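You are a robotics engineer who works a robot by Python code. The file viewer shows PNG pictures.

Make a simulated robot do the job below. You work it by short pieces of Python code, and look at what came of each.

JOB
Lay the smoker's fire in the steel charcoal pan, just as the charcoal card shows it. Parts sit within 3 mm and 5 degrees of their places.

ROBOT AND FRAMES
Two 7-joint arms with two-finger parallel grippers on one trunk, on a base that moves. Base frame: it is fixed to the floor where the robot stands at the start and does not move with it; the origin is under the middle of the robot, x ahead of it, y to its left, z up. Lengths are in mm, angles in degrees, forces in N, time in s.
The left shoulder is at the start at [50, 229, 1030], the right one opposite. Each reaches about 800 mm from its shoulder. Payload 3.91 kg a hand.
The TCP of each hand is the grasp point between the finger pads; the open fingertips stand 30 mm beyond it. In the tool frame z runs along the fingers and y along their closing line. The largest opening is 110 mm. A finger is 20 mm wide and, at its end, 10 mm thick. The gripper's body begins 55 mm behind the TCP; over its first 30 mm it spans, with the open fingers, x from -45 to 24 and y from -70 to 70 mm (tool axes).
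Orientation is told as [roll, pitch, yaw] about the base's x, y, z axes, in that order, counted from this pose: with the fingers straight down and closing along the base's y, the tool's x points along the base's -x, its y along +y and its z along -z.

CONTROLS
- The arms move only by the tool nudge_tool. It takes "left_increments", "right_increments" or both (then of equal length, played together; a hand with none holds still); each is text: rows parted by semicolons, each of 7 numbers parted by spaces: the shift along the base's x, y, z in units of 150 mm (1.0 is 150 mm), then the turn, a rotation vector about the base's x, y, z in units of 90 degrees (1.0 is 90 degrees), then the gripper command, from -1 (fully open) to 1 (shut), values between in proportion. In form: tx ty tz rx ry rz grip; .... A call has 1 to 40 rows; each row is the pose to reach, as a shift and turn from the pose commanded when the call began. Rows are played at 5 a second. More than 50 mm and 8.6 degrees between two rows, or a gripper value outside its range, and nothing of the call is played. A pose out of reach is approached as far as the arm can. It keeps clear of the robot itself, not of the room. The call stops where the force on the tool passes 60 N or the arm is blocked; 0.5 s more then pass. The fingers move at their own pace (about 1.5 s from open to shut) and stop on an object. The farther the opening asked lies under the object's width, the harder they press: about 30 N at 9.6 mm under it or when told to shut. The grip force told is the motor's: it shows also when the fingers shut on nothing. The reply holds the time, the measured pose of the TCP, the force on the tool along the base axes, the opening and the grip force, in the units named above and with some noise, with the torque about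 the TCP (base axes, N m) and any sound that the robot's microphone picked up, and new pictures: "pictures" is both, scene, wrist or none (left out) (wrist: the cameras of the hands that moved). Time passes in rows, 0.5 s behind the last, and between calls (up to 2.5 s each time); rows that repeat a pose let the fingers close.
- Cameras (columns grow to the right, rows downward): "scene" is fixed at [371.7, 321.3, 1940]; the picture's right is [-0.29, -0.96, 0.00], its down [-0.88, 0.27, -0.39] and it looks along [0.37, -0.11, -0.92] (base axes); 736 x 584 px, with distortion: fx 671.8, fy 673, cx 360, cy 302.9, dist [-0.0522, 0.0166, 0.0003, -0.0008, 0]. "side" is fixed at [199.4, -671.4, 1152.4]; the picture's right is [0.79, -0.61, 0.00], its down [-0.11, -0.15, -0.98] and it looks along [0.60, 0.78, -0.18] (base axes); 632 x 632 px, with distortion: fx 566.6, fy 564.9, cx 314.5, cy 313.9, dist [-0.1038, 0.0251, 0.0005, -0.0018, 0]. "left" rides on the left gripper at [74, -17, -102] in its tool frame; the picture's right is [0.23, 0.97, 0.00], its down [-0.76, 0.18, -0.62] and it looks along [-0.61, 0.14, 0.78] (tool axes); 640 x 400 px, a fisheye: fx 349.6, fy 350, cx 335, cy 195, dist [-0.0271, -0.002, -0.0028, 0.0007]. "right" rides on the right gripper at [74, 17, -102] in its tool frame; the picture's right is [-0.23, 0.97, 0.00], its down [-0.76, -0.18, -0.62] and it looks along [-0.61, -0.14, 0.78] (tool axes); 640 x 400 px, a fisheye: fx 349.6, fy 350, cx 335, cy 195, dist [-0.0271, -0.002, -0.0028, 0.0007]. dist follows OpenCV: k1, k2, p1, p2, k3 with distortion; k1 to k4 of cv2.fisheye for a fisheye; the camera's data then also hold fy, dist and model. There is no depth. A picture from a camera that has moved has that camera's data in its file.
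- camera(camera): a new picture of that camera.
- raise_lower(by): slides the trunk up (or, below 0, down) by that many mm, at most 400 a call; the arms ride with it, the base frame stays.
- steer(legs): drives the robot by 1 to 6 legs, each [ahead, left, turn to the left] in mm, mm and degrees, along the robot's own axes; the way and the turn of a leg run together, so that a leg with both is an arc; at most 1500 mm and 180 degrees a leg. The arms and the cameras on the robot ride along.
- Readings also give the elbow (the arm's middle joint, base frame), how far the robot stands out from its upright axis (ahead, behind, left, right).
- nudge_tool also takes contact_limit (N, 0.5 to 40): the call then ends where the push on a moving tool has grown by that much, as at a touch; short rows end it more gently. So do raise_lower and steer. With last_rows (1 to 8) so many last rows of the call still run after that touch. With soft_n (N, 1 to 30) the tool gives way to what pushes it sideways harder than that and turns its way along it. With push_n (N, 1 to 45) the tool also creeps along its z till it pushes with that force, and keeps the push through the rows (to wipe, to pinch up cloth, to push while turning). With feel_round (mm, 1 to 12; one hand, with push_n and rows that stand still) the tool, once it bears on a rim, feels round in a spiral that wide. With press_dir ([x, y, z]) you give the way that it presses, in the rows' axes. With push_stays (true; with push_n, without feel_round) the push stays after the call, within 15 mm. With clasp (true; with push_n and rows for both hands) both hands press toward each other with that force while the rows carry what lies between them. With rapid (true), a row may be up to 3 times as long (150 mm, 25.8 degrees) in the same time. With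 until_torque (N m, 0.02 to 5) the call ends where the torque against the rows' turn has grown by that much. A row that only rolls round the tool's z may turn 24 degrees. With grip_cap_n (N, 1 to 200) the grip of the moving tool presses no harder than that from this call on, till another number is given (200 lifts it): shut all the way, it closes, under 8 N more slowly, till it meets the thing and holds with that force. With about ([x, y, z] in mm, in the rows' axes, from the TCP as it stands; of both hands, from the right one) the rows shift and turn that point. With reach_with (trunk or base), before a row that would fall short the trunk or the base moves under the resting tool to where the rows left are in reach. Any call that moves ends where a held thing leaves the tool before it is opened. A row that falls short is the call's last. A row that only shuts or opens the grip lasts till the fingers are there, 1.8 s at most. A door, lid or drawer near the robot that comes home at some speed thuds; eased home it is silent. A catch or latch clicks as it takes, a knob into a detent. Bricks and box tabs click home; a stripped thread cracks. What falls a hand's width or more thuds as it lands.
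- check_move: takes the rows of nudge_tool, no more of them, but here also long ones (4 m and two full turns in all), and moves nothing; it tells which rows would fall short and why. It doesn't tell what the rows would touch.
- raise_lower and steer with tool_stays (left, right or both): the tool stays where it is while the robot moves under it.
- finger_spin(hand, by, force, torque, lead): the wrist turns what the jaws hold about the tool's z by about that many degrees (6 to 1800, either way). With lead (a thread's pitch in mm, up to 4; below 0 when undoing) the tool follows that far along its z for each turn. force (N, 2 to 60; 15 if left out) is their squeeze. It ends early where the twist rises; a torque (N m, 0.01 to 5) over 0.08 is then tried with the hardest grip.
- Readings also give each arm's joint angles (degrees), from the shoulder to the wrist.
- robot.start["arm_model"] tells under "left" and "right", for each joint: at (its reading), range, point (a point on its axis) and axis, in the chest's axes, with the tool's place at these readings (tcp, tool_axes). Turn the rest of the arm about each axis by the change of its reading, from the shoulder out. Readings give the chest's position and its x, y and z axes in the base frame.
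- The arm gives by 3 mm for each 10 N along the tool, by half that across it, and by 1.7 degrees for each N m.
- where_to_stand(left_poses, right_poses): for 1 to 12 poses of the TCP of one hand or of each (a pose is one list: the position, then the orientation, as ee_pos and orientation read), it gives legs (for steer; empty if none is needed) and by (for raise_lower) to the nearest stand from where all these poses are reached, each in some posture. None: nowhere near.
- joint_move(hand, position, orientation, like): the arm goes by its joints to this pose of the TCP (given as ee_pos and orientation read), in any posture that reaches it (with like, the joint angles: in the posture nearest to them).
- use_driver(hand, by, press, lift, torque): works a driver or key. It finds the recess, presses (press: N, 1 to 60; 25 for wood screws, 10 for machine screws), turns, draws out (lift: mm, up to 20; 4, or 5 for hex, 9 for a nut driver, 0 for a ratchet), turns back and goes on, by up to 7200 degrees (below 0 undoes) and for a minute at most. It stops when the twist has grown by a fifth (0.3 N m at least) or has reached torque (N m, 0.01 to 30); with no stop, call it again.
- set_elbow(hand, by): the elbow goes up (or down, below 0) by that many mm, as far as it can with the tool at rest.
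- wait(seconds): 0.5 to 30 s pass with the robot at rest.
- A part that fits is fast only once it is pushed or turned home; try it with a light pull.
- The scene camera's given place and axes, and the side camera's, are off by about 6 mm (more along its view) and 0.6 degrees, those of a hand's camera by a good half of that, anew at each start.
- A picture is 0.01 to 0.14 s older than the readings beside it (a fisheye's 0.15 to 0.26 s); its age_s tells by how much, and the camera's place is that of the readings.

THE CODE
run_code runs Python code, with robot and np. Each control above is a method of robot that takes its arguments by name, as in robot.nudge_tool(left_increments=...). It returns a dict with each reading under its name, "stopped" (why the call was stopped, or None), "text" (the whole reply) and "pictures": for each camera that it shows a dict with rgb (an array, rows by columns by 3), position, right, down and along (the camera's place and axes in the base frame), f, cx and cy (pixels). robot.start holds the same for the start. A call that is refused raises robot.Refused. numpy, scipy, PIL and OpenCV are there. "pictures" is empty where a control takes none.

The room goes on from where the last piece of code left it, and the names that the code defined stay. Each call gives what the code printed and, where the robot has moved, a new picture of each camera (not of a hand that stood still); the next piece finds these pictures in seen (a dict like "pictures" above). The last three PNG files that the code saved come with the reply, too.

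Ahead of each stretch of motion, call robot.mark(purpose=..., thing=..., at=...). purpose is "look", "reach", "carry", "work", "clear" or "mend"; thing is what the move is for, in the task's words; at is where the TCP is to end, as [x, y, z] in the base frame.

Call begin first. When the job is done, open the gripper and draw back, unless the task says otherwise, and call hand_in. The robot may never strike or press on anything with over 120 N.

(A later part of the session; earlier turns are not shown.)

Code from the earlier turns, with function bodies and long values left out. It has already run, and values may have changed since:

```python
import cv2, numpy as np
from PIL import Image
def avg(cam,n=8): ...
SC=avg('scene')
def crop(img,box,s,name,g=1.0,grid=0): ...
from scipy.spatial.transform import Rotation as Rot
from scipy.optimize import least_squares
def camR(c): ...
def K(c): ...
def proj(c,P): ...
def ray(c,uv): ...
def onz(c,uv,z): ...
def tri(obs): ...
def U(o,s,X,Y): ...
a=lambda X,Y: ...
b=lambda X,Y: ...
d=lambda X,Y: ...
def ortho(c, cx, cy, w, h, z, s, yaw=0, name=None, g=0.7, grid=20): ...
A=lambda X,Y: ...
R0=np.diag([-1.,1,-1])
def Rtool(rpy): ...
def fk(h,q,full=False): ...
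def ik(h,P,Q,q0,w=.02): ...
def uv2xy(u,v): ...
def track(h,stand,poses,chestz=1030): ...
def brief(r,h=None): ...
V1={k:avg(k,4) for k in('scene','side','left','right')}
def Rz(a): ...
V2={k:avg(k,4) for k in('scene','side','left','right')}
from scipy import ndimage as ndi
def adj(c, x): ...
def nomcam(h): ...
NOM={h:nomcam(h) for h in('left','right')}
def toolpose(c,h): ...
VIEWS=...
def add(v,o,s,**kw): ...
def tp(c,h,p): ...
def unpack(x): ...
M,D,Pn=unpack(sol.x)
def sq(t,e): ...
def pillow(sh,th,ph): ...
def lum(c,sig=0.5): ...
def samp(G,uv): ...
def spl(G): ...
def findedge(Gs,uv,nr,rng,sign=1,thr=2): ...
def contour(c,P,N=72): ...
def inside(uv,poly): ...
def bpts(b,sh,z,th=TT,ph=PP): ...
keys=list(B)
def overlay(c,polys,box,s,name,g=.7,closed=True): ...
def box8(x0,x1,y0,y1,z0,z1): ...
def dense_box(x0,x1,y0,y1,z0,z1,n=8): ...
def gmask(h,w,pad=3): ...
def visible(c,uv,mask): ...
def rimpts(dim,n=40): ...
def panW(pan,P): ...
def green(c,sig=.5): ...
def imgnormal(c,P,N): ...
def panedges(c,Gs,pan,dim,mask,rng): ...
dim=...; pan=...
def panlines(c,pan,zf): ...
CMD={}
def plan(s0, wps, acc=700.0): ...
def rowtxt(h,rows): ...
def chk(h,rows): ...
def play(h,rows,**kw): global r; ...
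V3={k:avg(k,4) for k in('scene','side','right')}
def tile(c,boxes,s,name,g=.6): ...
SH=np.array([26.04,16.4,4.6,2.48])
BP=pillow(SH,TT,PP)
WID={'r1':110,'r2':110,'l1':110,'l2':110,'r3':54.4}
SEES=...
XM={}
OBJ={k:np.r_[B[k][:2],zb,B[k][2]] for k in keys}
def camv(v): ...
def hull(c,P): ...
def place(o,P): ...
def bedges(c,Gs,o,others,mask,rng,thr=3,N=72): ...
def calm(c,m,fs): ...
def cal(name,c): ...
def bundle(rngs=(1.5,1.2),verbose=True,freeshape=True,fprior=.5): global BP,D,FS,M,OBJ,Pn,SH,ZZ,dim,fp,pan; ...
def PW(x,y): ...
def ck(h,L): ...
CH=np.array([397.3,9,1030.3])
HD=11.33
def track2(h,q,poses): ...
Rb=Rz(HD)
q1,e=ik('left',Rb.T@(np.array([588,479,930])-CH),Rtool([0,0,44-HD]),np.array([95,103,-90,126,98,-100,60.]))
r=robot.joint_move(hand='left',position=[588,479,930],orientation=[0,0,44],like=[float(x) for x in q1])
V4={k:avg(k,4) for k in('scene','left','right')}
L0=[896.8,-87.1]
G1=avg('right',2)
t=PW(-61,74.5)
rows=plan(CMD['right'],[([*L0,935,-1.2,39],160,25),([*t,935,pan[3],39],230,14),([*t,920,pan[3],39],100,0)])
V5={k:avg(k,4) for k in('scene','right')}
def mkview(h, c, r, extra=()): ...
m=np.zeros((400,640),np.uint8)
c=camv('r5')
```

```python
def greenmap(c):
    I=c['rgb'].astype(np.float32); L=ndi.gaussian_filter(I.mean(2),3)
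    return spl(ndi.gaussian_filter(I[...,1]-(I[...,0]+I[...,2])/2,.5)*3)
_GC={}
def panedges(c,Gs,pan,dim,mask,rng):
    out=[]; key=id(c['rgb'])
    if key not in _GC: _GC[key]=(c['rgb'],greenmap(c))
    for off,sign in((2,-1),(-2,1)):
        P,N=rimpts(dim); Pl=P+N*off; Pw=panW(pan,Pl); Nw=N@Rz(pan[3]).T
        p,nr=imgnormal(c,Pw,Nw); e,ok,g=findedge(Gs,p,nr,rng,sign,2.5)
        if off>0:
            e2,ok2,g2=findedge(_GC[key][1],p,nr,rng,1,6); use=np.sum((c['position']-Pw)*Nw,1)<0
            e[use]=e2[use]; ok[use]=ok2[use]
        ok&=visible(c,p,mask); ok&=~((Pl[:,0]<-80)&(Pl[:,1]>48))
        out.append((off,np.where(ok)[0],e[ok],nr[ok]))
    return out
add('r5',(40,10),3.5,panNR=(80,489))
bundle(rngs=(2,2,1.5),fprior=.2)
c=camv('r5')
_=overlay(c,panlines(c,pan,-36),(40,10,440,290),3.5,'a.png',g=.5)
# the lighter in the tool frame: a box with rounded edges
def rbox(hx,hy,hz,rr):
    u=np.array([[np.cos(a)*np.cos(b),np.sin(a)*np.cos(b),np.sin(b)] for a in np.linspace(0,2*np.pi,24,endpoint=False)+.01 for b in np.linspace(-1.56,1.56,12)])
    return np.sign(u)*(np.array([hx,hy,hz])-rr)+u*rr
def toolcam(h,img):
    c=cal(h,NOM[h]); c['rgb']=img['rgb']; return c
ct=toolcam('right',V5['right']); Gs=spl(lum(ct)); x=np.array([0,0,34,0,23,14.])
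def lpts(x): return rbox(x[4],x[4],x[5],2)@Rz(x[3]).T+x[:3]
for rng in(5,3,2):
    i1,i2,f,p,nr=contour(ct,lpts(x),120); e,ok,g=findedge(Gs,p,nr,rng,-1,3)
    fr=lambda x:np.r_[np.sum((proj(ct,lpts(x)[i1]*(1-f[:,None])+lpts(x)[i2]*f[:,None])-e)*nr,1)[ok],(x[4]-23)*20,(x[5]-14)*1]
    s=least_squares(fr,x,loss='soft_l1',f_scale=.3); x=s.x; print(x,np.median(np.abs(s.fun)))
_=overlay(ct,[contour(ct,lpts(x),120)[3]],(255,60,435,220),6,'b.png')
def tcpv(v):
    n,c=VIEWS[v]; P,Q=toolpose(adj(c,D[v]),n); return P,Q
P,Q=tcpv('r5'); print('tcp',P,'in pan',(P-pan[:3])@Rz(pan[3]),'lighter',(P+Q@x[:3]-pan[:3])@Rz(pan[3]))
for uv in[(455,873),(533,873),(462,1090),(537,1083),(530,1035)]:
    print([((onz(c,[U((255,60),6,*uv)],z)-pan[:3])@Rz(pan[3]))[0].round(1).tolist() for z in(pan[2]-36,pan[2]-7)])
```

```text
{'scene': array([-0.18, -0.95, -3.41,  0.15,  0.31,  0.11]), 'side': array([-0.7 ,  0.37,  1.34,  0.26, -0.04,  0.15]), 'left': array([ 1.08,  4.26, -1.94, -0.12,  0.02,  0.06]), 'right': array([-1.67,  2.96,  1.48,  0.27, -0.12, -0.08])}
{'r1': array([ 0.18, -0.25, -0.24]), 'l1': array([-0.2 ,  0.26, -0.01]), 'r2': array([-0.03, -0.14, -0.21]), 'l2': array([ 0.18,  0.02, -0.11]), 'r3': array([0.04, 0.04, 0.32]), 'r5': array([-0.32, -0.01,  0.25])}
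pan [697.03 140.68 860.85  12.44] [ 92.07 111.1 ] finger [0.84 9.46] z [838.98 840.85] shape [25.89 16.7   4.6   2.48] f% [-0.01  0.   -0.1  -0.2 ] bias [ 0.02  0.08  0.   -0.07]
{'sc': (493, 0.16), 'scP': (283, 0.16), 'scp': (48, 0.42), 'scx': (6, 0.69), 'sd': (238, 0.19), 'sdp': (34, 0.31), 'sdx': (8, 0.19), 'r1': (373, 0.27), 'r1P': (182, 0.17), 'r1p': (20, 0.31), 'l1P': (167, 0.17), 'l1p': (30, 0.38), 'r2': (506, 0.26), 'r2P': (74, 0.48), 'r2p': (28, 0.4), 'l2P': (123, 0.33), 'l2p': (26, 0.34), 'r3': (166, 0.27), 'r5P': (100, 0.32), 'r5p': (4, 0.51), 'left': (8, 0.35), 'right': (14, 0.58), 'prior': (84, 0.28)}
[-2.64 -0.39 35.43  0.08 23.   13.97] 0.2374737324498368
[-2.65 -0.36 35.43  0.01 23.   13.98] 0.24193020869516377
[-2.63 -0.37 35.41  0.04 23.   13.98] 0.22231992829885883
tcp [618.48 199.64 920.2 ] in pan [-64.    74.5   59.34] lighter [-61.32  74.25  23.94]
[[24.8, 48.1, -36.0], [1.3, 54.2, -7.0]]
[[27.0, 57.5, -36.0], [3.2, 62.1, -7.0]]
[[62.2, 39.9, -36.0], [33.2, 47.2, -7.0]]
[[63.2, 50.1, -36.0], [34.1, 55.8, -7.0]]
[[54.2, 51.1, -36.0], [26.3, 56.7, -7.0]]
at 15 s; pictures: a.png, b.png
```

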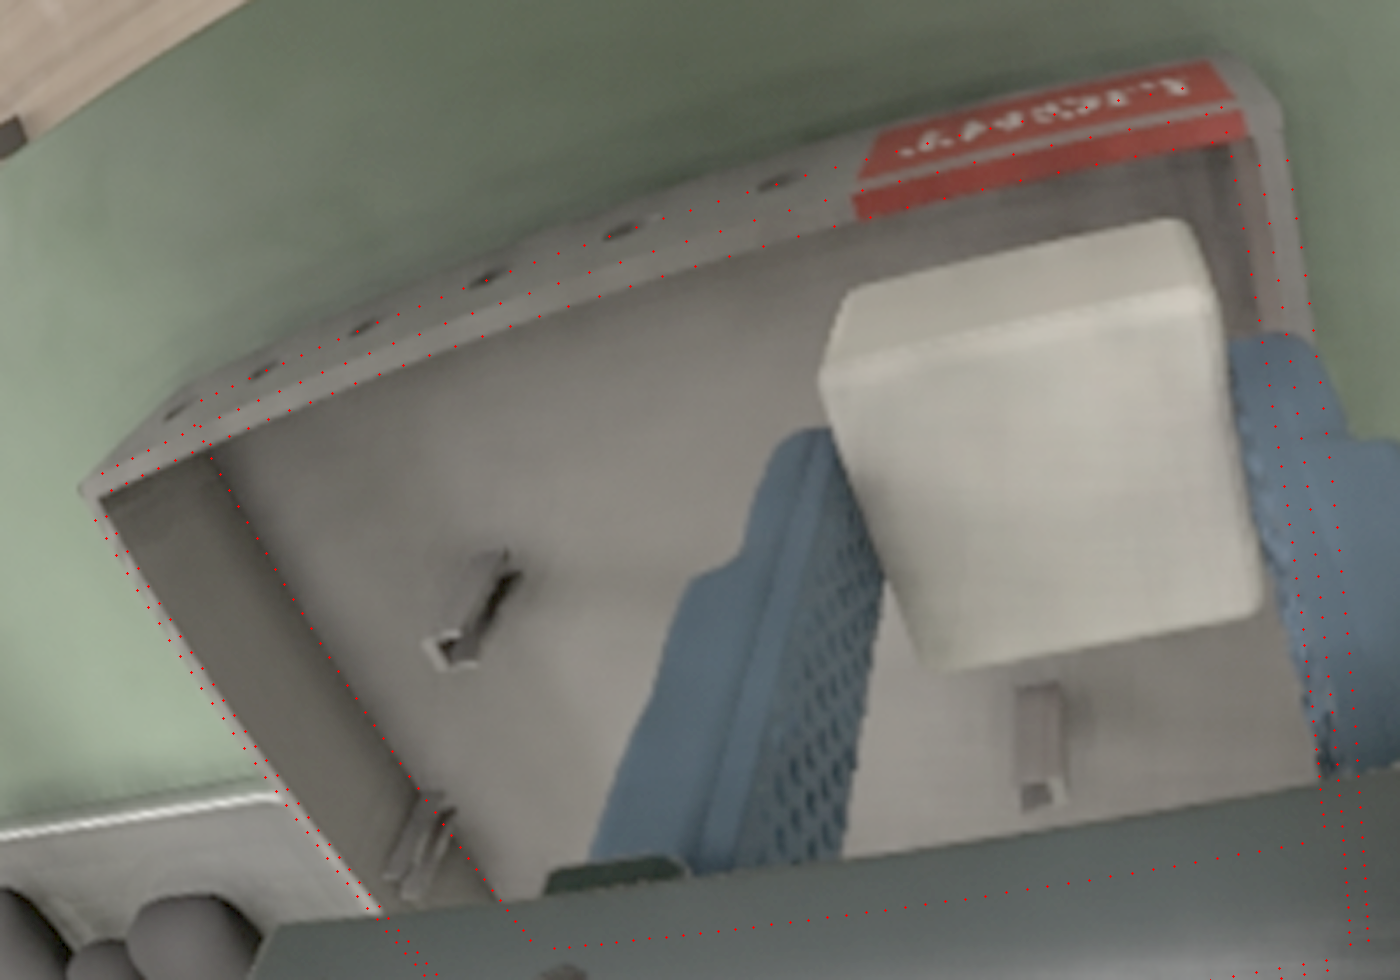

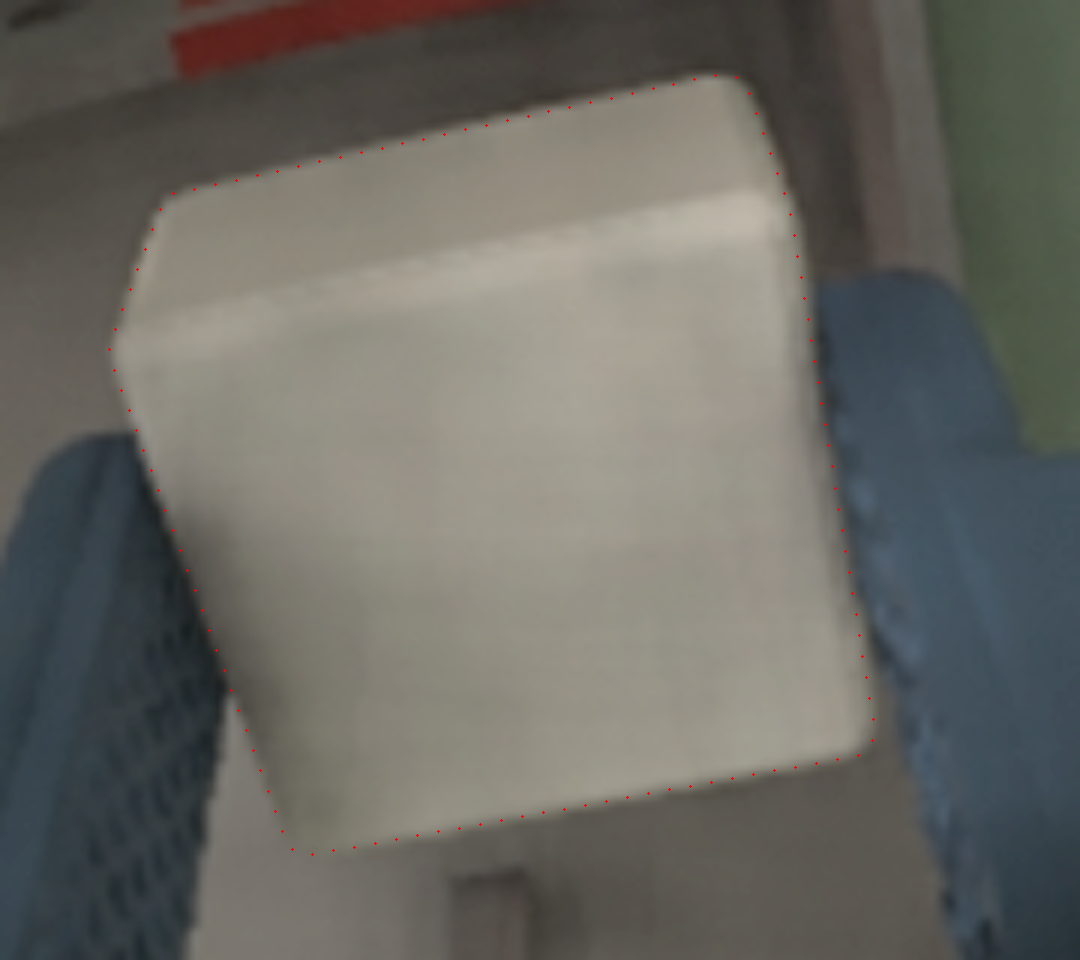

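```python
cm=cal('right',NOM['right'])
for uv in[(437.8,132.3),(428,108)]:
    d_=ray(cm,[uv])[0]; print([(cm['position']+d_*(xx-cm['position'][0])/d_[0]).round(1).tolist() for xx in(8,10)])
def dW(dx,dy): return (Rz(pan[3])@[dx,dy,0])[:2]
s=CMD['right'].copy(); s[:2]+=dW(0.3,-1.0)
zs=[916,911,906,901,896,891,886,882,879,877,876,875,874,873,872,871,870,869,868]
rows=np.array([np.r_[s[:2],z,s[3:]] for z in zs])
try: play('right',rows,contact_limit=3)
except RuntimeError as ex: print(ex)
print(r['text'])
V6={k:avg(k,4) for k in('right',)}; V6['r']=r
```

```text
[[8.0, 37.8, 5.9], [10.0, 37.1, 2.5]]
[[8.0, 39.0, 26.8], [10.0, 38.3, 22.7]]
rows 19 stopped stopped in row 19 (right hand): the force on the tool changed by as much as was asked; the commanded pose now lies on the row's line, as far along as the tool got t 19.2 | cmd [622.02 199.51 868.    12.4   39.  ] | read-cmd [-2.02 -0.51  4.1 ] cam-cmd [-2.54  0.54  2.22] rpy [ 0.27  0.   12.12] | w 45.1 gf 17.3 F [-0.5, -0.2, 0.2]
   TEXT ["right joints allow a turn about the tool's z of: [120.0, -100.0]", "stopped in row 19 (right hand): the force on the tool changed by as much as was asked; the commanded pose now lies on the row's line, as far along as the tool got"]
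stopped: stopped in row 19 (right hand): the force on the tool changed by as much as was asked; the commanded pose now lies on the row's line, as far along as the tool got
time_s: 19.2
left_ee_pos: [588.3, 478.6, 929.8]
left_orientation: [-0.2, 0.0, 44.2]
left_ft_force: [0.0, -0.5, 0.3]
left_torque: [0.02, -0.02, 0.02]
left_grip_width: 109.9
left_finger_force: 0.0
left_joint angles: [96.4, 99.8, -76.7, 125.7, 101.0, -106.4, 60.3]
left_elbow: [306.9, 540.0, 1028.5]
right_ee_pos: [620.0, 199.0, 872.1]
right_orientation: [0.2, -0.1, 12.3]
right_ft_force: [-0.5, -0.2, 0.2]
right_torque: [0.01, 0.0, 0.0]
right_grip_width: 45.1
right_finger_force: 17.3
right_joint angles: [115.5, -13.7, -100.8, 99.3, -67.1, 70.3, -74.2]
right_elbow: [737.8, -63.8, 1152.9]
right joints allow a turn about the tool's z of: [120.0, -100.0]
trunk travel left (down, up): [-250.0, 253.0]
robot x, y, heading: [395.9, 8.4, 11.7]
stands out: [388.0, 295.0, 598.0, 295.0]
chest position: [398.2, 9.7, 1029.5]
chest axes: [[0.9806, 0.1962, 0.0], [-0.1962, 0.9806, 0.0], [0.0, 0.0, 1.0]]
stopped in row 19 (right hand): the force on the tool changed by as much as was asked; the commanded pose now lies on the row's line, as far along as the tool got
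at 19 s; pictures: scene, right, side
```

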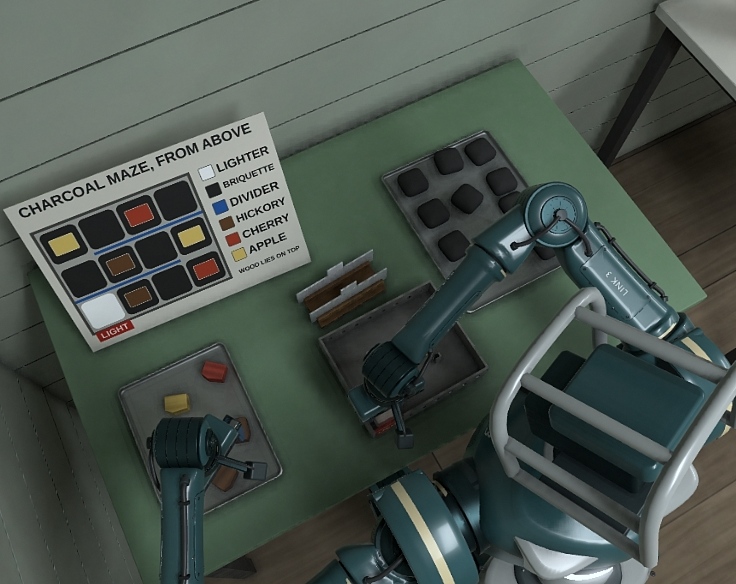

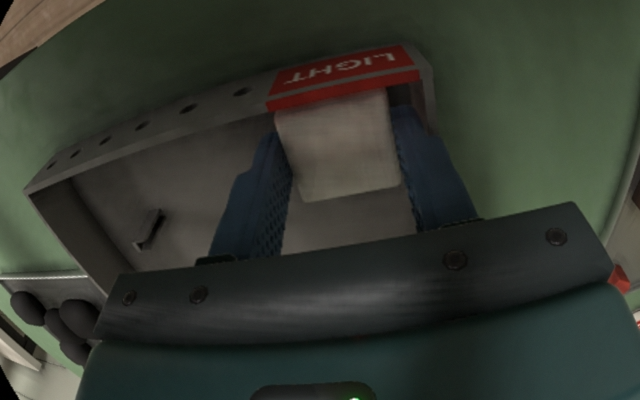

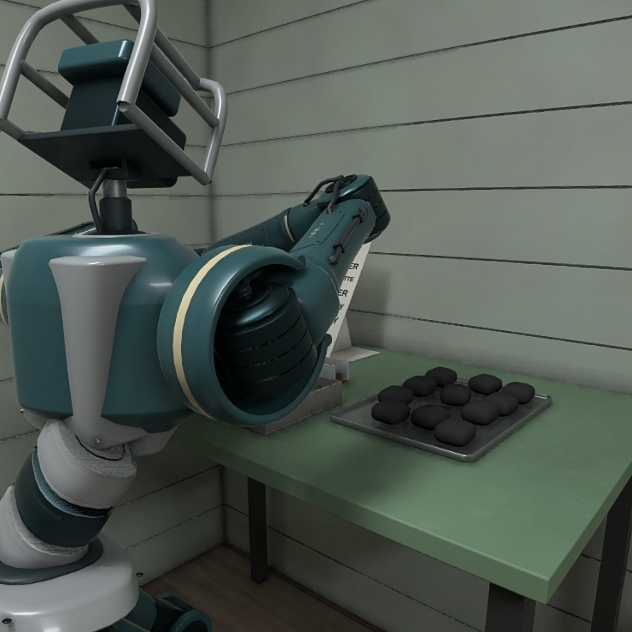

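```python
def topan(P): return (np.array(P)-pan[:3])@Rz(pan[3])
def shifted(c,d): c2=dict(c); c2['position']=c['position']+d; return c2
def loc(h,img,r,extra=None,brs=(),rngs=(3,2,1.5),show=None,sig=.6):
    # the TCP's place from the readings and the pan's rim in the hand picture
    c0=cal(h,mkview(h,img,r)); Gs=spl(lum(c0)); mk=gmask(h,r[h+'_grip_width'])
    if extra is not None: mk=mk|extra
    d=np.zeros(3); PR,NR=rimpts(dim)
    for rng in rngs:
        c=shifted(c0,d); L=[(np.full(len(i),off),i,e,nr) for off,i,e,nr in panedges(c,Gs,pan,dim,mk,rng) if len(i)]
        off,i,e,nr=[np.concatenate([q[k] for q in L]) for k in range(4)]; Pw=panW(pan,PR[i]+NR[i]*off[:,None])
        wt=np.clip(170/np.linalg.norm(Pw-c0['position'],axis=1),0,1)**2
        s=least_squares(lambda d:np.r_[np.sum((proj(shifted(c0,d),Pw)-e)*nr,1)*wt/1.5,d/sig],d,loss='soft_l1',f_scale=1); d=s.x
    c=shifted(c0,d); P,Q=toolpose(mkview(h,img,r),h); P=P+d
    print('loc: n',len(i),'shift',d,'tcp',P,'in pan',topan(P),'yaw-pan',round(Rot.from_matrix(Q@R0.T).as_euler('xyz',degrees=True)[2]-pan[3],2))
    if show: overlay(c,panlines(c,pan,-37)[:2],(0,0,640,280),2.3,show,g=.55)
    return P,Q,c
m=np.zeros((400,640),np.uint8); cv2.fillConvexPoly(m,np.array([(272,113),(388,88),(405,185),(305,207)],np.int32),1)
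P,Q,c=loc('right',V6['right'],r,m,show='a.png')
print('lighter',topan(P+Q@[-2.63,0,35]))
```

```text
loc: n 86 shift [ 0.17 -0.31  0.25] tcp [619.91 199.22 871.41] in pan [-62.7   73.78  10.56] yaw-pan -0.23
lighter [-60.04  73.92 -24.44]
at 19 s; pictures: a.png
```

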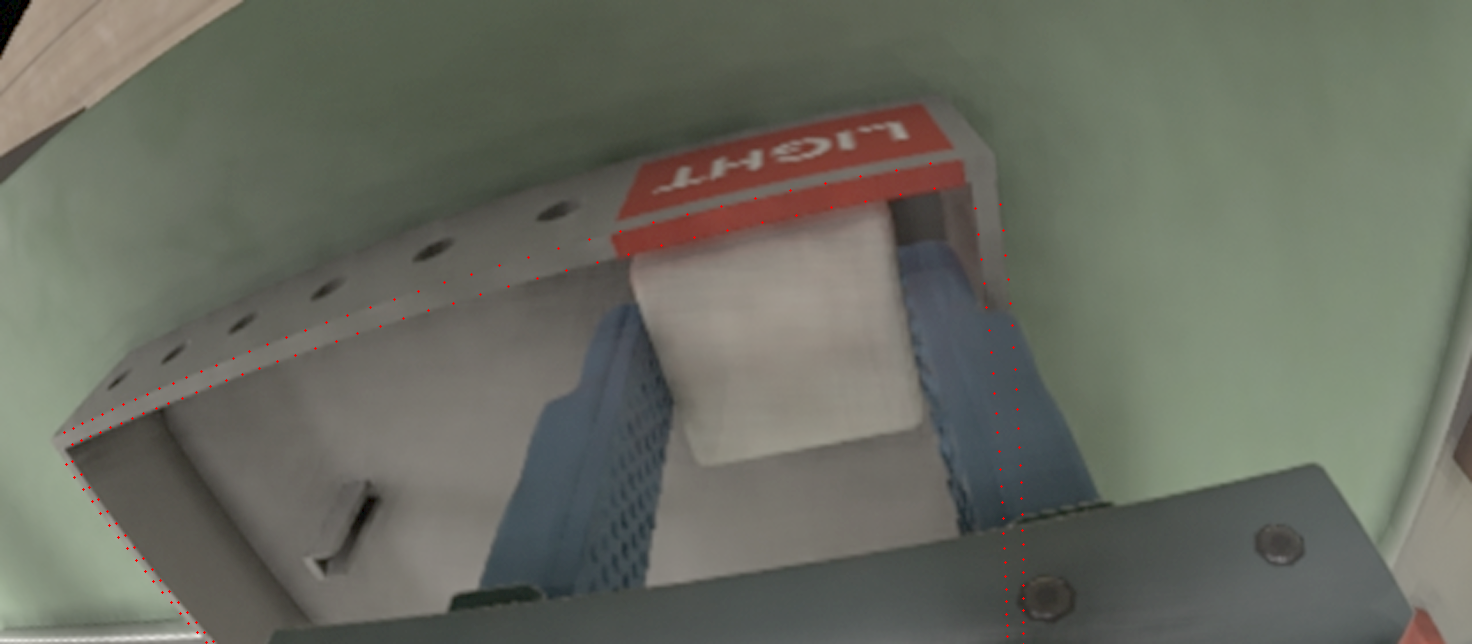

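```python
CMD['right']=np.array([619.7,199.3,871.4,12.4,39.])
def st(xy,z,yaw,w): return np.array([xy[0],xy[1],z,yaw,w],float)
s=CMD['right'].copy(); xy=s[:2]; xy2=xy+dW(0,14.2)
robot.mark(purpose='work',thing='lighter',at=[xy2[0],xy2[1],866])
rows=[st(xy,871.4,12.4,48.5),st(xy,883,12.4,48.5),st(xy,896,12.4,48.5),st(xy,897,12.4,52),st(xy+dW(0,6),897,12.4,66),st(xy+dW(0,12),897,12.4,80),st(xy2,896,12.4,80),st(xy2,882,12.4,80),st(xy2,869,12.4,80),st(xy2,866,12.4,80)]
play('right',rows)
V7=avg('right',4); P,Q,c=loc('right',V7,r,m,show='a.png')
```

```text
rows 10 stopped None t 22.0 | cmd [616.64 213.17 866.    12.4   80.  ] | read-cmd [-0.54 -0.07  1.6 ] cam-cmd [-0.88  1.44  1.26] rpy [ 0.28 -0.11 12.11] | w 79.8 gf 0.0 F [-0.6, 0.3, 0.4]
   TEXT ["right joints allow a turn about the tool's z of: [90.0, -100.0]"]
loc: n 89 shift [-0.39 -0.43 -0.16] tcp [615.54 213.42 867.26] in pan [-63.91  88.59   6.41] yaw-pan -0.24
at 22 s; pictures: scene, right, side, a.png
```

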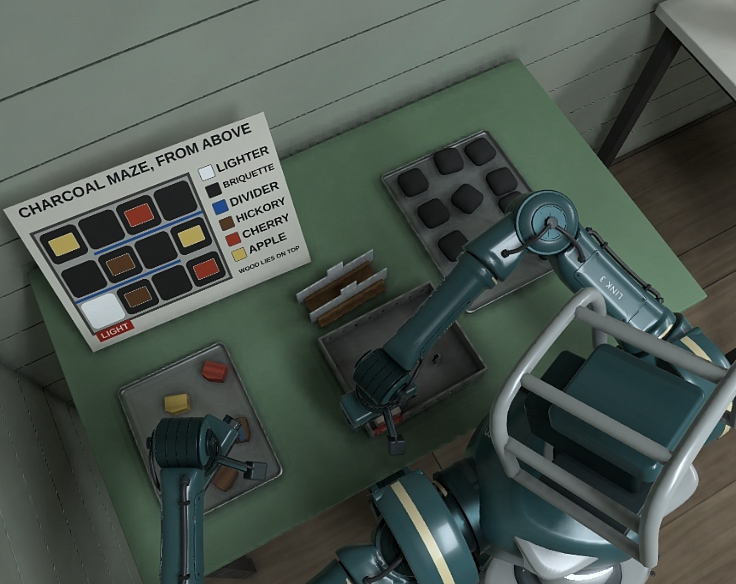

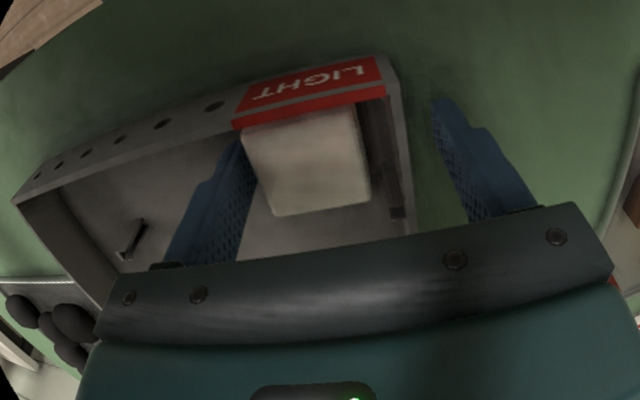

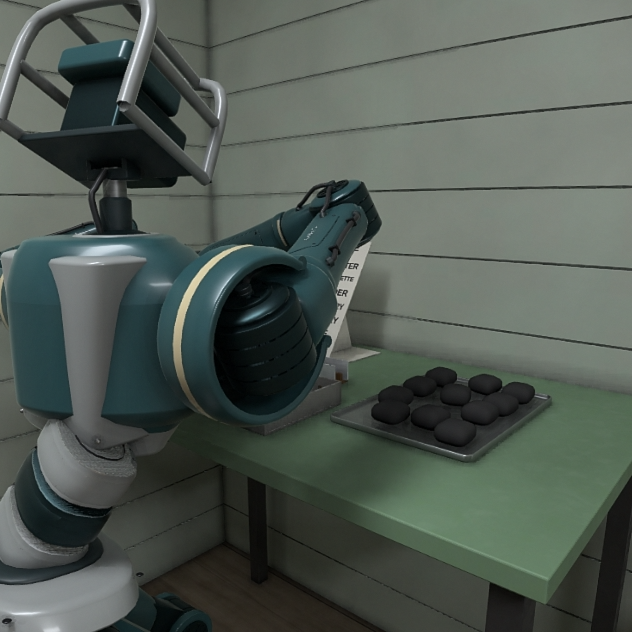

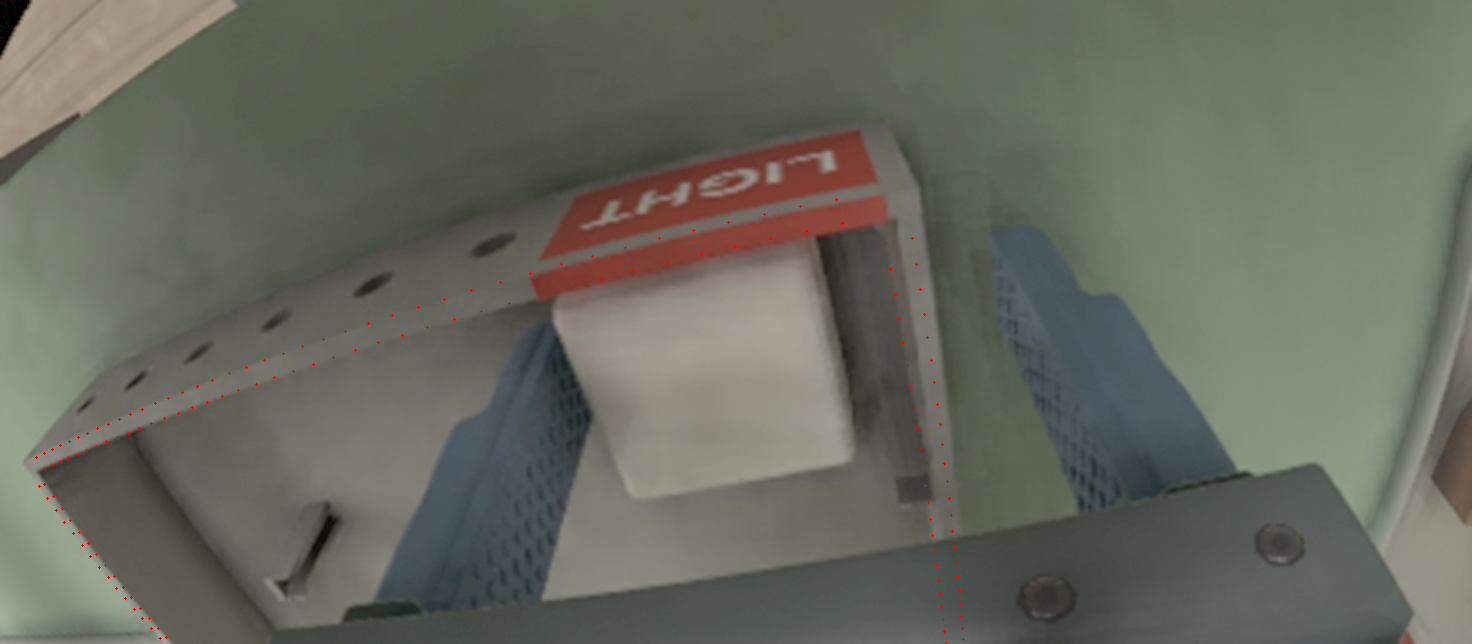

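```python
R7=r
ims=[]
for img,rr in((V5['right'],V5['r']),(V6['right'],V6['r']),(V7,R7)):
    cc=cal('right',mkview('right',img,rr)); ox,oy=PW(-50,0)
    raw,im=ortho(cc,ox,oy,240,100,pan[2],6,yaw=pan[3],g=.55,grid=0)
    for yy in(-113,-109,109,113):
        for Y in range(0,600,12): cv2.circle(im,(int(720-yy*6),Y),1,(255,0,0),-1)
    for xx in(-94,-90):
        for X in range(0,1440,12): cv2.circle(im,(X,int(300-(xx+50)*6)),1,(255,0,0),-1)
    ims.append(im[150:])
Image.fromarray(np.vstack(ims)).save('a.png')
```

```text
at 22 s; pictures: a.png
```

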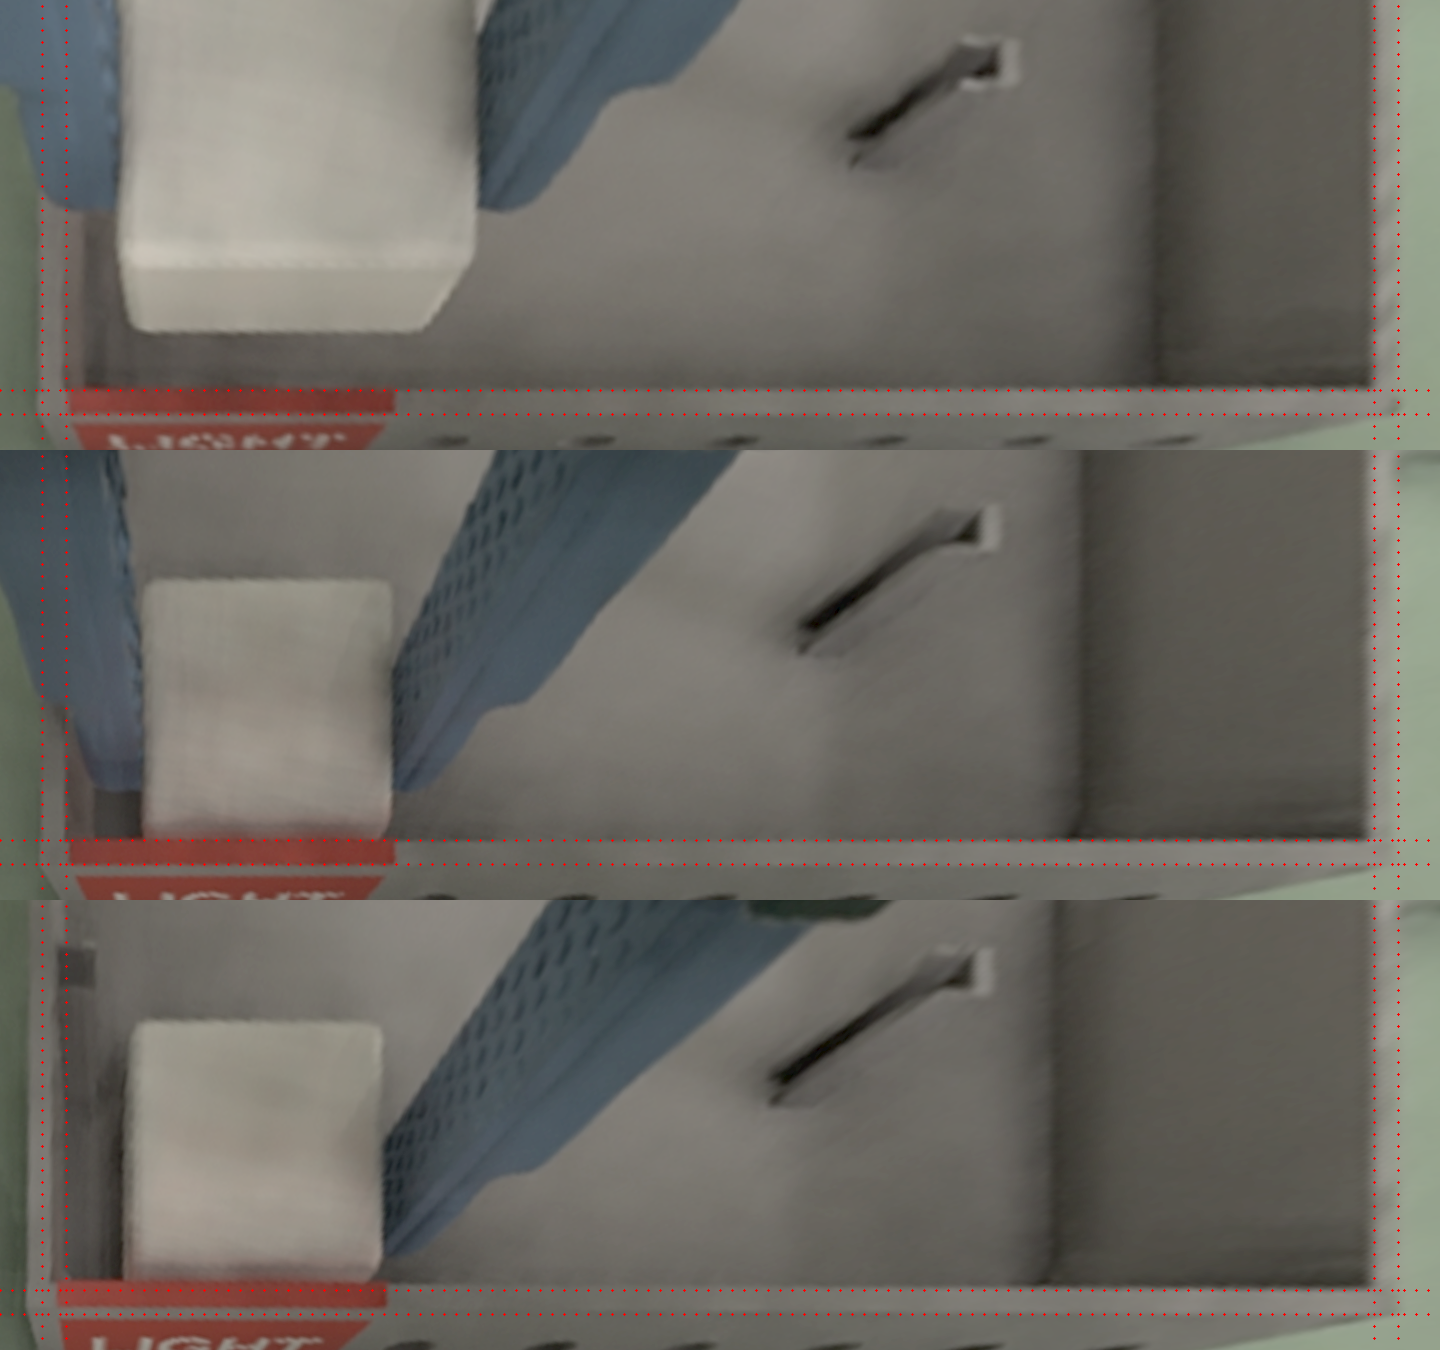

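```python
def armmask(c):
    I=cv2.GaussianBlur(c['rgb'].astype(np.float32),(0,0),1); m=((I[...,2]-I[...,0])>9)&(I[...,2]>I[...,1]-12)
    return cv2.dilate(cv2.morphologyEx(m.astype(np.uint8),cv2.MORPH_CLOSE,np.ones((9,9),np.uint8)),np.ones((7,7),np.uint8))
def panfit_scene(img,mk=None):
    c=cal('scene',img); Gs=spl(lum(c)); mk=armmask(c) if mk is None else mk; p=pan.copy(); PR,NR=rimpts(dim)
    for rng in(1.5,1.2):
        L=[(np.full(len(i),off),i,e,nr) for off,i,e,nr in panedges(c,Gs,p,dim,mk,rng) if len(i)]
        off,i,e,nr=[np.concatenate([q[k] for q in L]) for k in range(4)]
        s=least_squares(lambda x:np.sum((proj(c,panW(np.array([x[0],x[1],pan[2],x[2]]),PR[i]+NR[i]*off[:,None]))-e)*nr,1),p[[0,1,3]],loss='soft_l1',f_scale=.2); p[[0,1,3]]=s.x
    return p,len(i)
now=avg('scene',8); mk=armmask(now)|armmask(V5['scene'])
for im in(SC,V4['scene'],V5['scene'],now): print(panfit_scene(im,mk))
a_=V4['scene']['rgb'].astype(float);b_=now['rgb'].astype(float)
im=np.hstack([cv2.resize(x[270:445,310:500],None,fx=4,fy=4,interpolation=cv2.INTER_CUBIC) for x in(np.clip(b_*1.6,0,255),np.clip(128+4*(b_-a_),0,255))]); Image.fromarray(np.clip(im,0,255).astype(np.uint8)).save('a.png')
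```

```text
(array([697.03, 140.69, 860.85,  12.39]), 204)
(array([697.02, 140.68, 860.85,  12.37]), 196)
(array([697.01, 140.69, 860.85,  12.37]), 192)
(array([696.57, 141.86, 860.85,  12.08]), 182)
at 22 s; pictures: a.png
```

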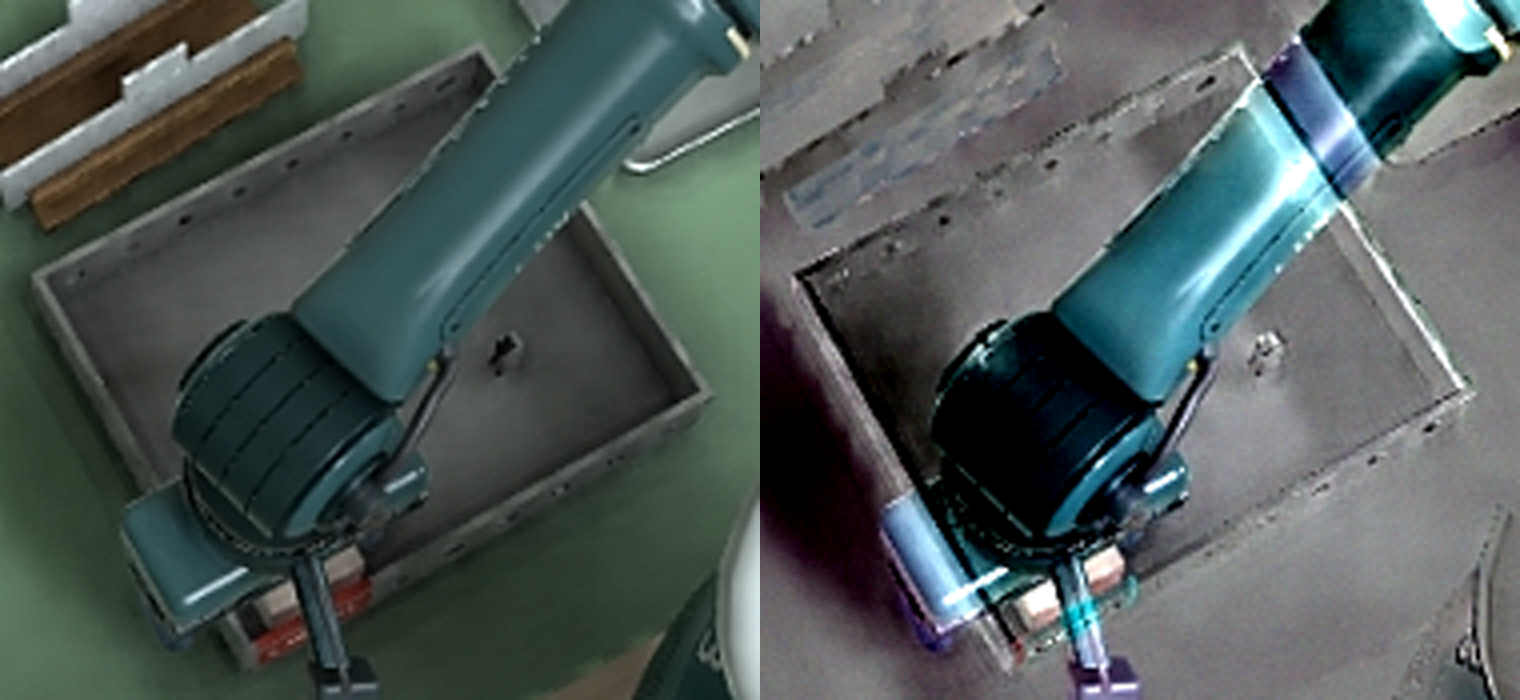

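```python
pan0=pan.copy(); PANS={v:pan0 for v in SEES}
def uppan(img=None,mk=None):
    global pan
    img=img or avg('scene',6); p,n=panfit_scene(img,mk); p[3]+=.03; print('pan',p,'change',p-pan,'n',n); pan=p; return img
uppan(now,mk)
P,Q,c=loc('right',V7,R7,m,show='a.png')
def fitlighter(c,x0,mk,zc):
    Gs=spl(lum(c)); x=np.array(x0,float); LB=rbox(23,23,14,2)
    f_=lambda x:panW(pan,LB@Rz(x[2]).T+[x[0],x[1],zc])
    for rng in(4,2,1.5):
        i1,i2,f,p,nr=contour(c,f_(x),120); e,ok,g=findedge(Gs,p,nr,rng,-1,4); ok&=visible(c,p,mk)
        s=least_squares(lambda x:np.sum((proj(c,f_(x)[i1]*(1-f[:,None])+f_(x)[i2]*f[:,None])-e)*nr,1)[ok],x,loss='soft_l1',f_scale=.3); x=s.x
    print('lighter',x,ok.sum(),np.median(np.abs(s.fun)).round(2)); return x
mk2=np.zeros((400,640),np.uint8); cv2.fillConvexPoly(mk2,np.array([(225,137),(390,100),(390,0),(225,0)],np.int32),1)
_=fitlighter(c,[-60,73,0],mk2,-24.4)
```

```text
pan [696.57 141.86 860.85  12.11] change [-0.47  1.18  0.   -0.33] n 182
loc: n 93 shift [-0.47 -0.28 -0.72] tcp [615.46 213.57 866.71] in pan [-64.26  87.13   5.85] yaw-pan 0.1
lighter [-60.03  72.91   0.57] 76 0.4
at 22 s; pictures: a.png
```

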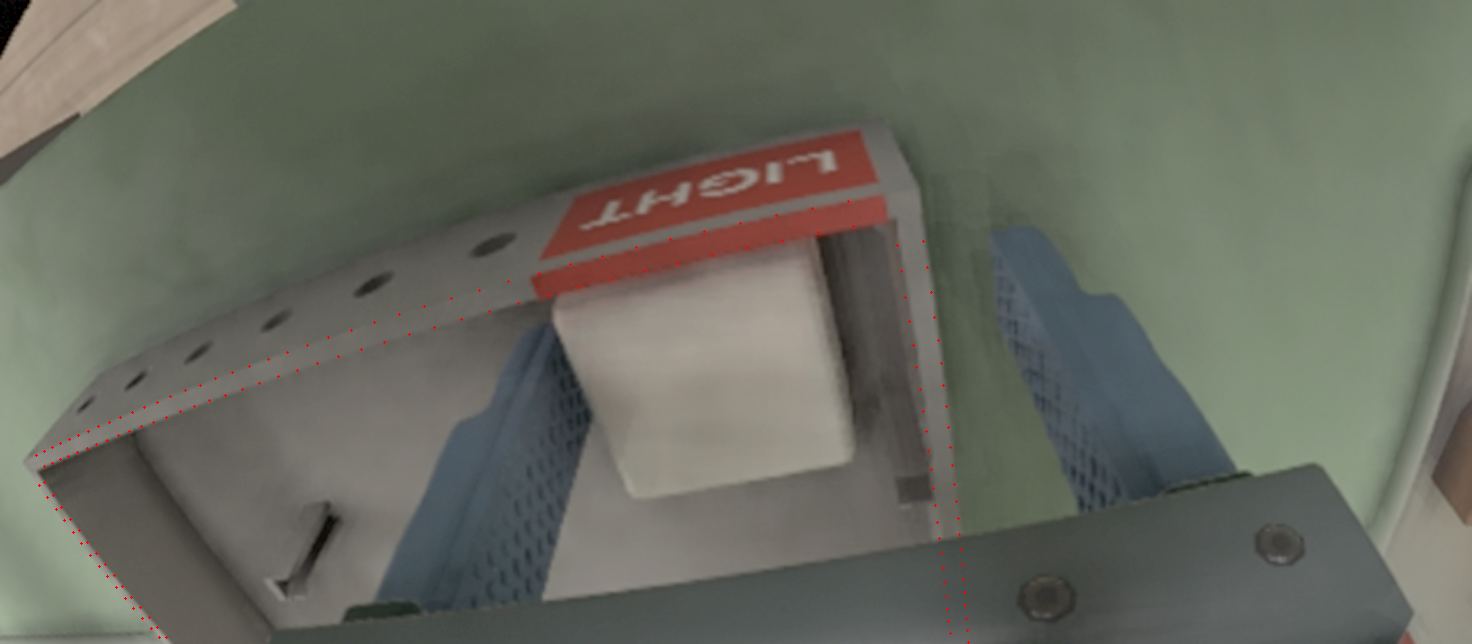

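```python
s=CMD['right'].copy(); s[4]=58.2
play('right',[s])
V8=avg('right',4); P,Q,c=loc('right',V8,r,m,show='a.png')
mk2=np.zeros((400,640),np.uint8); cv2.fillConvexPoly(mk2,np.array([(225,137),(390,100),(390,0),(225,0)],np.int32),1)
_=fitlighter(c,[-60,81,0],mk2,-24.4)
```

```text
rows 1 stopped None t 22.8 | cmd [616.64 213.17 866.    12.4   58.2 ] | read-cmd [ 0.76 -0.87  2.8 ] cam-cmd [-0.23  0.97  0.7 ] rpy [ 0.27 -0.14 12.14] | w 57.6 gf 0.1 F [-0.3, 1.2, -0.1]
   TEXT ["right joints allow a turn about the tool's z of: [90.0, -100.0]"]
loc: n 91 shift [-0.65  0.46 -0.67] tcp [616.25 213.67 867.08] in pan [-63.46  87.06   6.23] yaw-pan 0.11
lighter [-59.89  80.9    0.55] 70 0.25
at 23 s; pictures: scene, right, side, a.png
```

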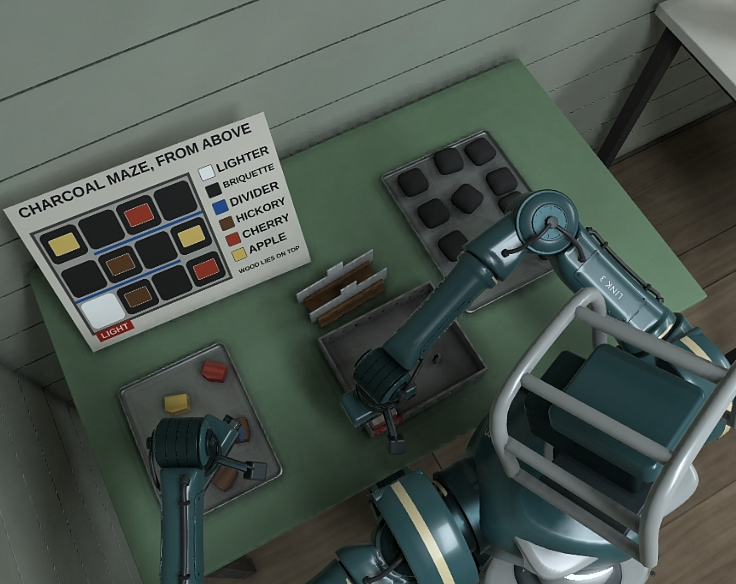

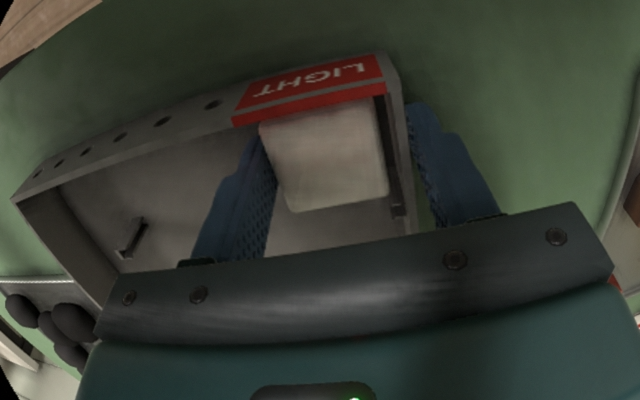

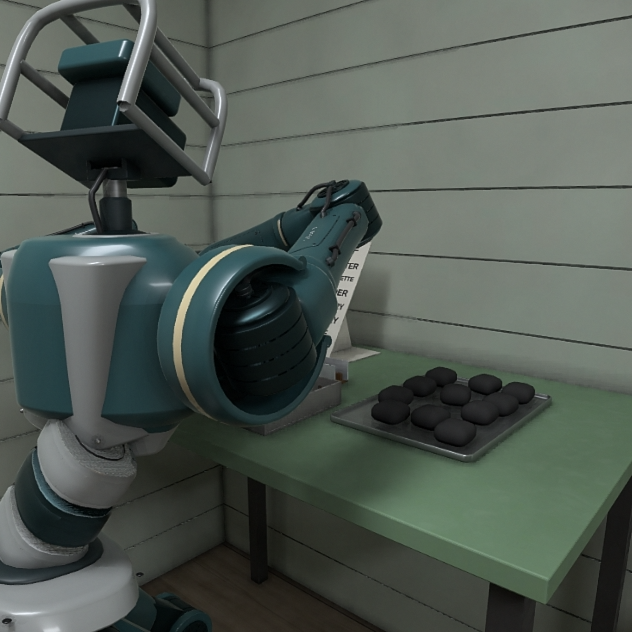

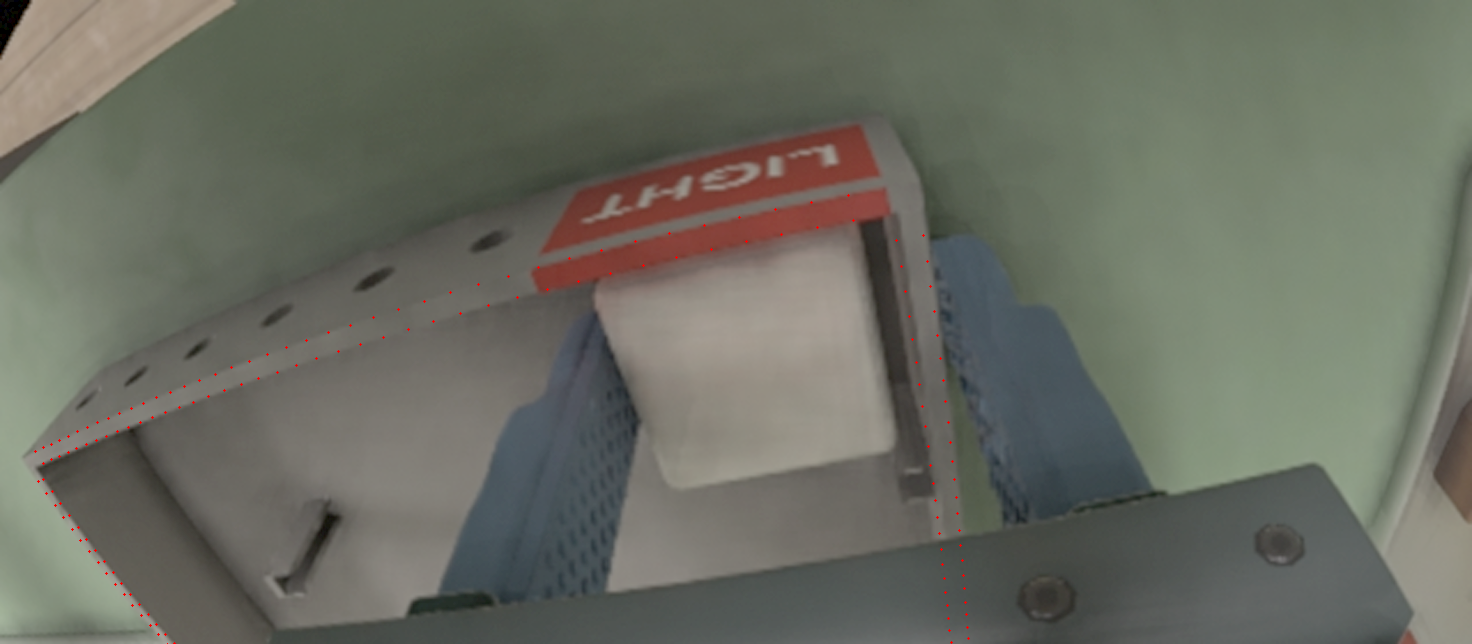

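```python
LEFT=set(keys)
OUT=pillow(SH,np.linspace(0,2*np.pi,120),np.zeros(120))
def room(k,yaw,w=62,left=None):
    o=OBJ[k]; best=99
    for q in (left or LEFT)-{k}:
        p=(place(OBJ[q],OUT)-o[:3])@Rz(yaw); dx=np.abs(p[:,0])-10.5; dy=np.abs(np.abs(p[:,1])-(w/2+5.5))-5.5
        best=min(best,np.where((dx>0)|(dy>0),np.hypot(np.maximum(dx,0),np.maximum(dy,0)),np.maximum(dx,dy)).min())
    return round(best,1)
left=set(keys)
for k,dy in[('h',0),('g',0),('j',-90),('d',0),('i',-90),('k',-90),('f',-90),('e',-90),('a',-90),('b',-90),('c',-90)]:
    print(k,round(OBJ[k][3]+dy),room(k,OBJ[k][3]+dy,left=left),end=' | '); left-={k}
print()
def goto_pick(k,dyaw,w=62,zlift=905,pre=()):
    o=OBJ[k]; s=CMD['right'].copy(); yaw=o[3]+dyaw
    robot.mark(purpose='reach',thing='briquette',at=[o[0],o[1],865.5])
    s1=pre[-1] if len(pre) else s
    rows=plan(s1,[(st(s1,zlift+10,s1[3],s1[4]),150,12),(st(o,zlift+10,yaw,w),235,12),(st(o,898,yaw,w),120,0)])
    play('right',np.r_[np.array(pre).reshape(-1,5),rows])
def fitb(c,o,others,mk,rngs=(6,3,2,1.5),free='xyw',thr=2.5,Gs=None,N=96):
    Gs=spl(lum(c)) if Gs is None else Gs; o=np.array(o,float); idx=['xyzw'.index(a) for a in free]
    for rng in rngs:
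        P,e,nr=bedges(c,Gs,o,others,mk,rng,thr,N)
        def f(x): q=o.copy(); q[idx]=x; return np.sum((proj(c,place(q,P))-e)*nr,1)
        s=least_squares(f,o[idx],loss='soft_l1',f_scale=.3); o[idx]=s.x
    return o,len(P),float(np.median(np.abs(s.fun)))
def seepick(k,show='a.png'):
    img=avg('right',3); v=mkview('right',img,r); c=cal('right',v); P,Q=toolpose(v,'right'); mk=gmask('right',r['right_grip_width'])
    oth=[contour(c,place(OBJ[q],BP))[3] for q in LEFT-{k} if np.linalg.norm(OBJ[q][:2]-OBJ[k][:2])<110]
    o,n,e=fitb(c,OBJ[k],oth,mk); o2,n2,e2=fitb(c,o,oth,mk,(2,1.5),'xyzw')
    print('seen',k,o,'vs map',o-OBJ[k],n,round(e,2),'| z free',o2,round(e2,2),'| rel tcp',o[:3]-P)
    if show: overlay(c,[contour(c,place(o,BP))[3]],(200,20,480,230),4,show)
    return o,P,Q,img
s=CMD['right'].copy(); s[4]=63
goto_pick('h',0,pre=[s])
o,P,Q,img=seepick('h'); V9=(img,r)
_=uppan(); 
```

```text
h 16 33.6 | g 11 22.2 | j -80 22.6 | d 12 2.3 | i -79 73.6 | k -77 87.1 | f -83 9.0 | e -58 23.9 | a -80 52.2 | b -89 33.3 | c -75 99 | 
rows 12 stopped None t 26.1 | cmd [873.31 -21.21 898.    16.21  62.  ] | read-cmd [ 0.29 -0.49  0.1 ] cam-cmd [ 1.18  1.9  -0.34] rpy [-0.08 -0.03 15.9 ] | w 62.7 gf 0.0 F [0.3, -0.2, -0.6]
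   TEXT ["right joints allow a turn about the tool's z of: [310.0, -50.0]"]
seen h [873.51 -20.24 839.02  16.24] vs map [0.21 0.97 0.   0.03] 96 0.2 | z free [873.67 -20.24 838.61  16.21] 0.19 | rel tcp [ -0.53   0.27 -58.86]
pan [696.56 141.84 860.85  12.12] change [-0.01 -0.02  0.    0.02] n 270
at 26 s; pictures: scene, right, side, a.png
```

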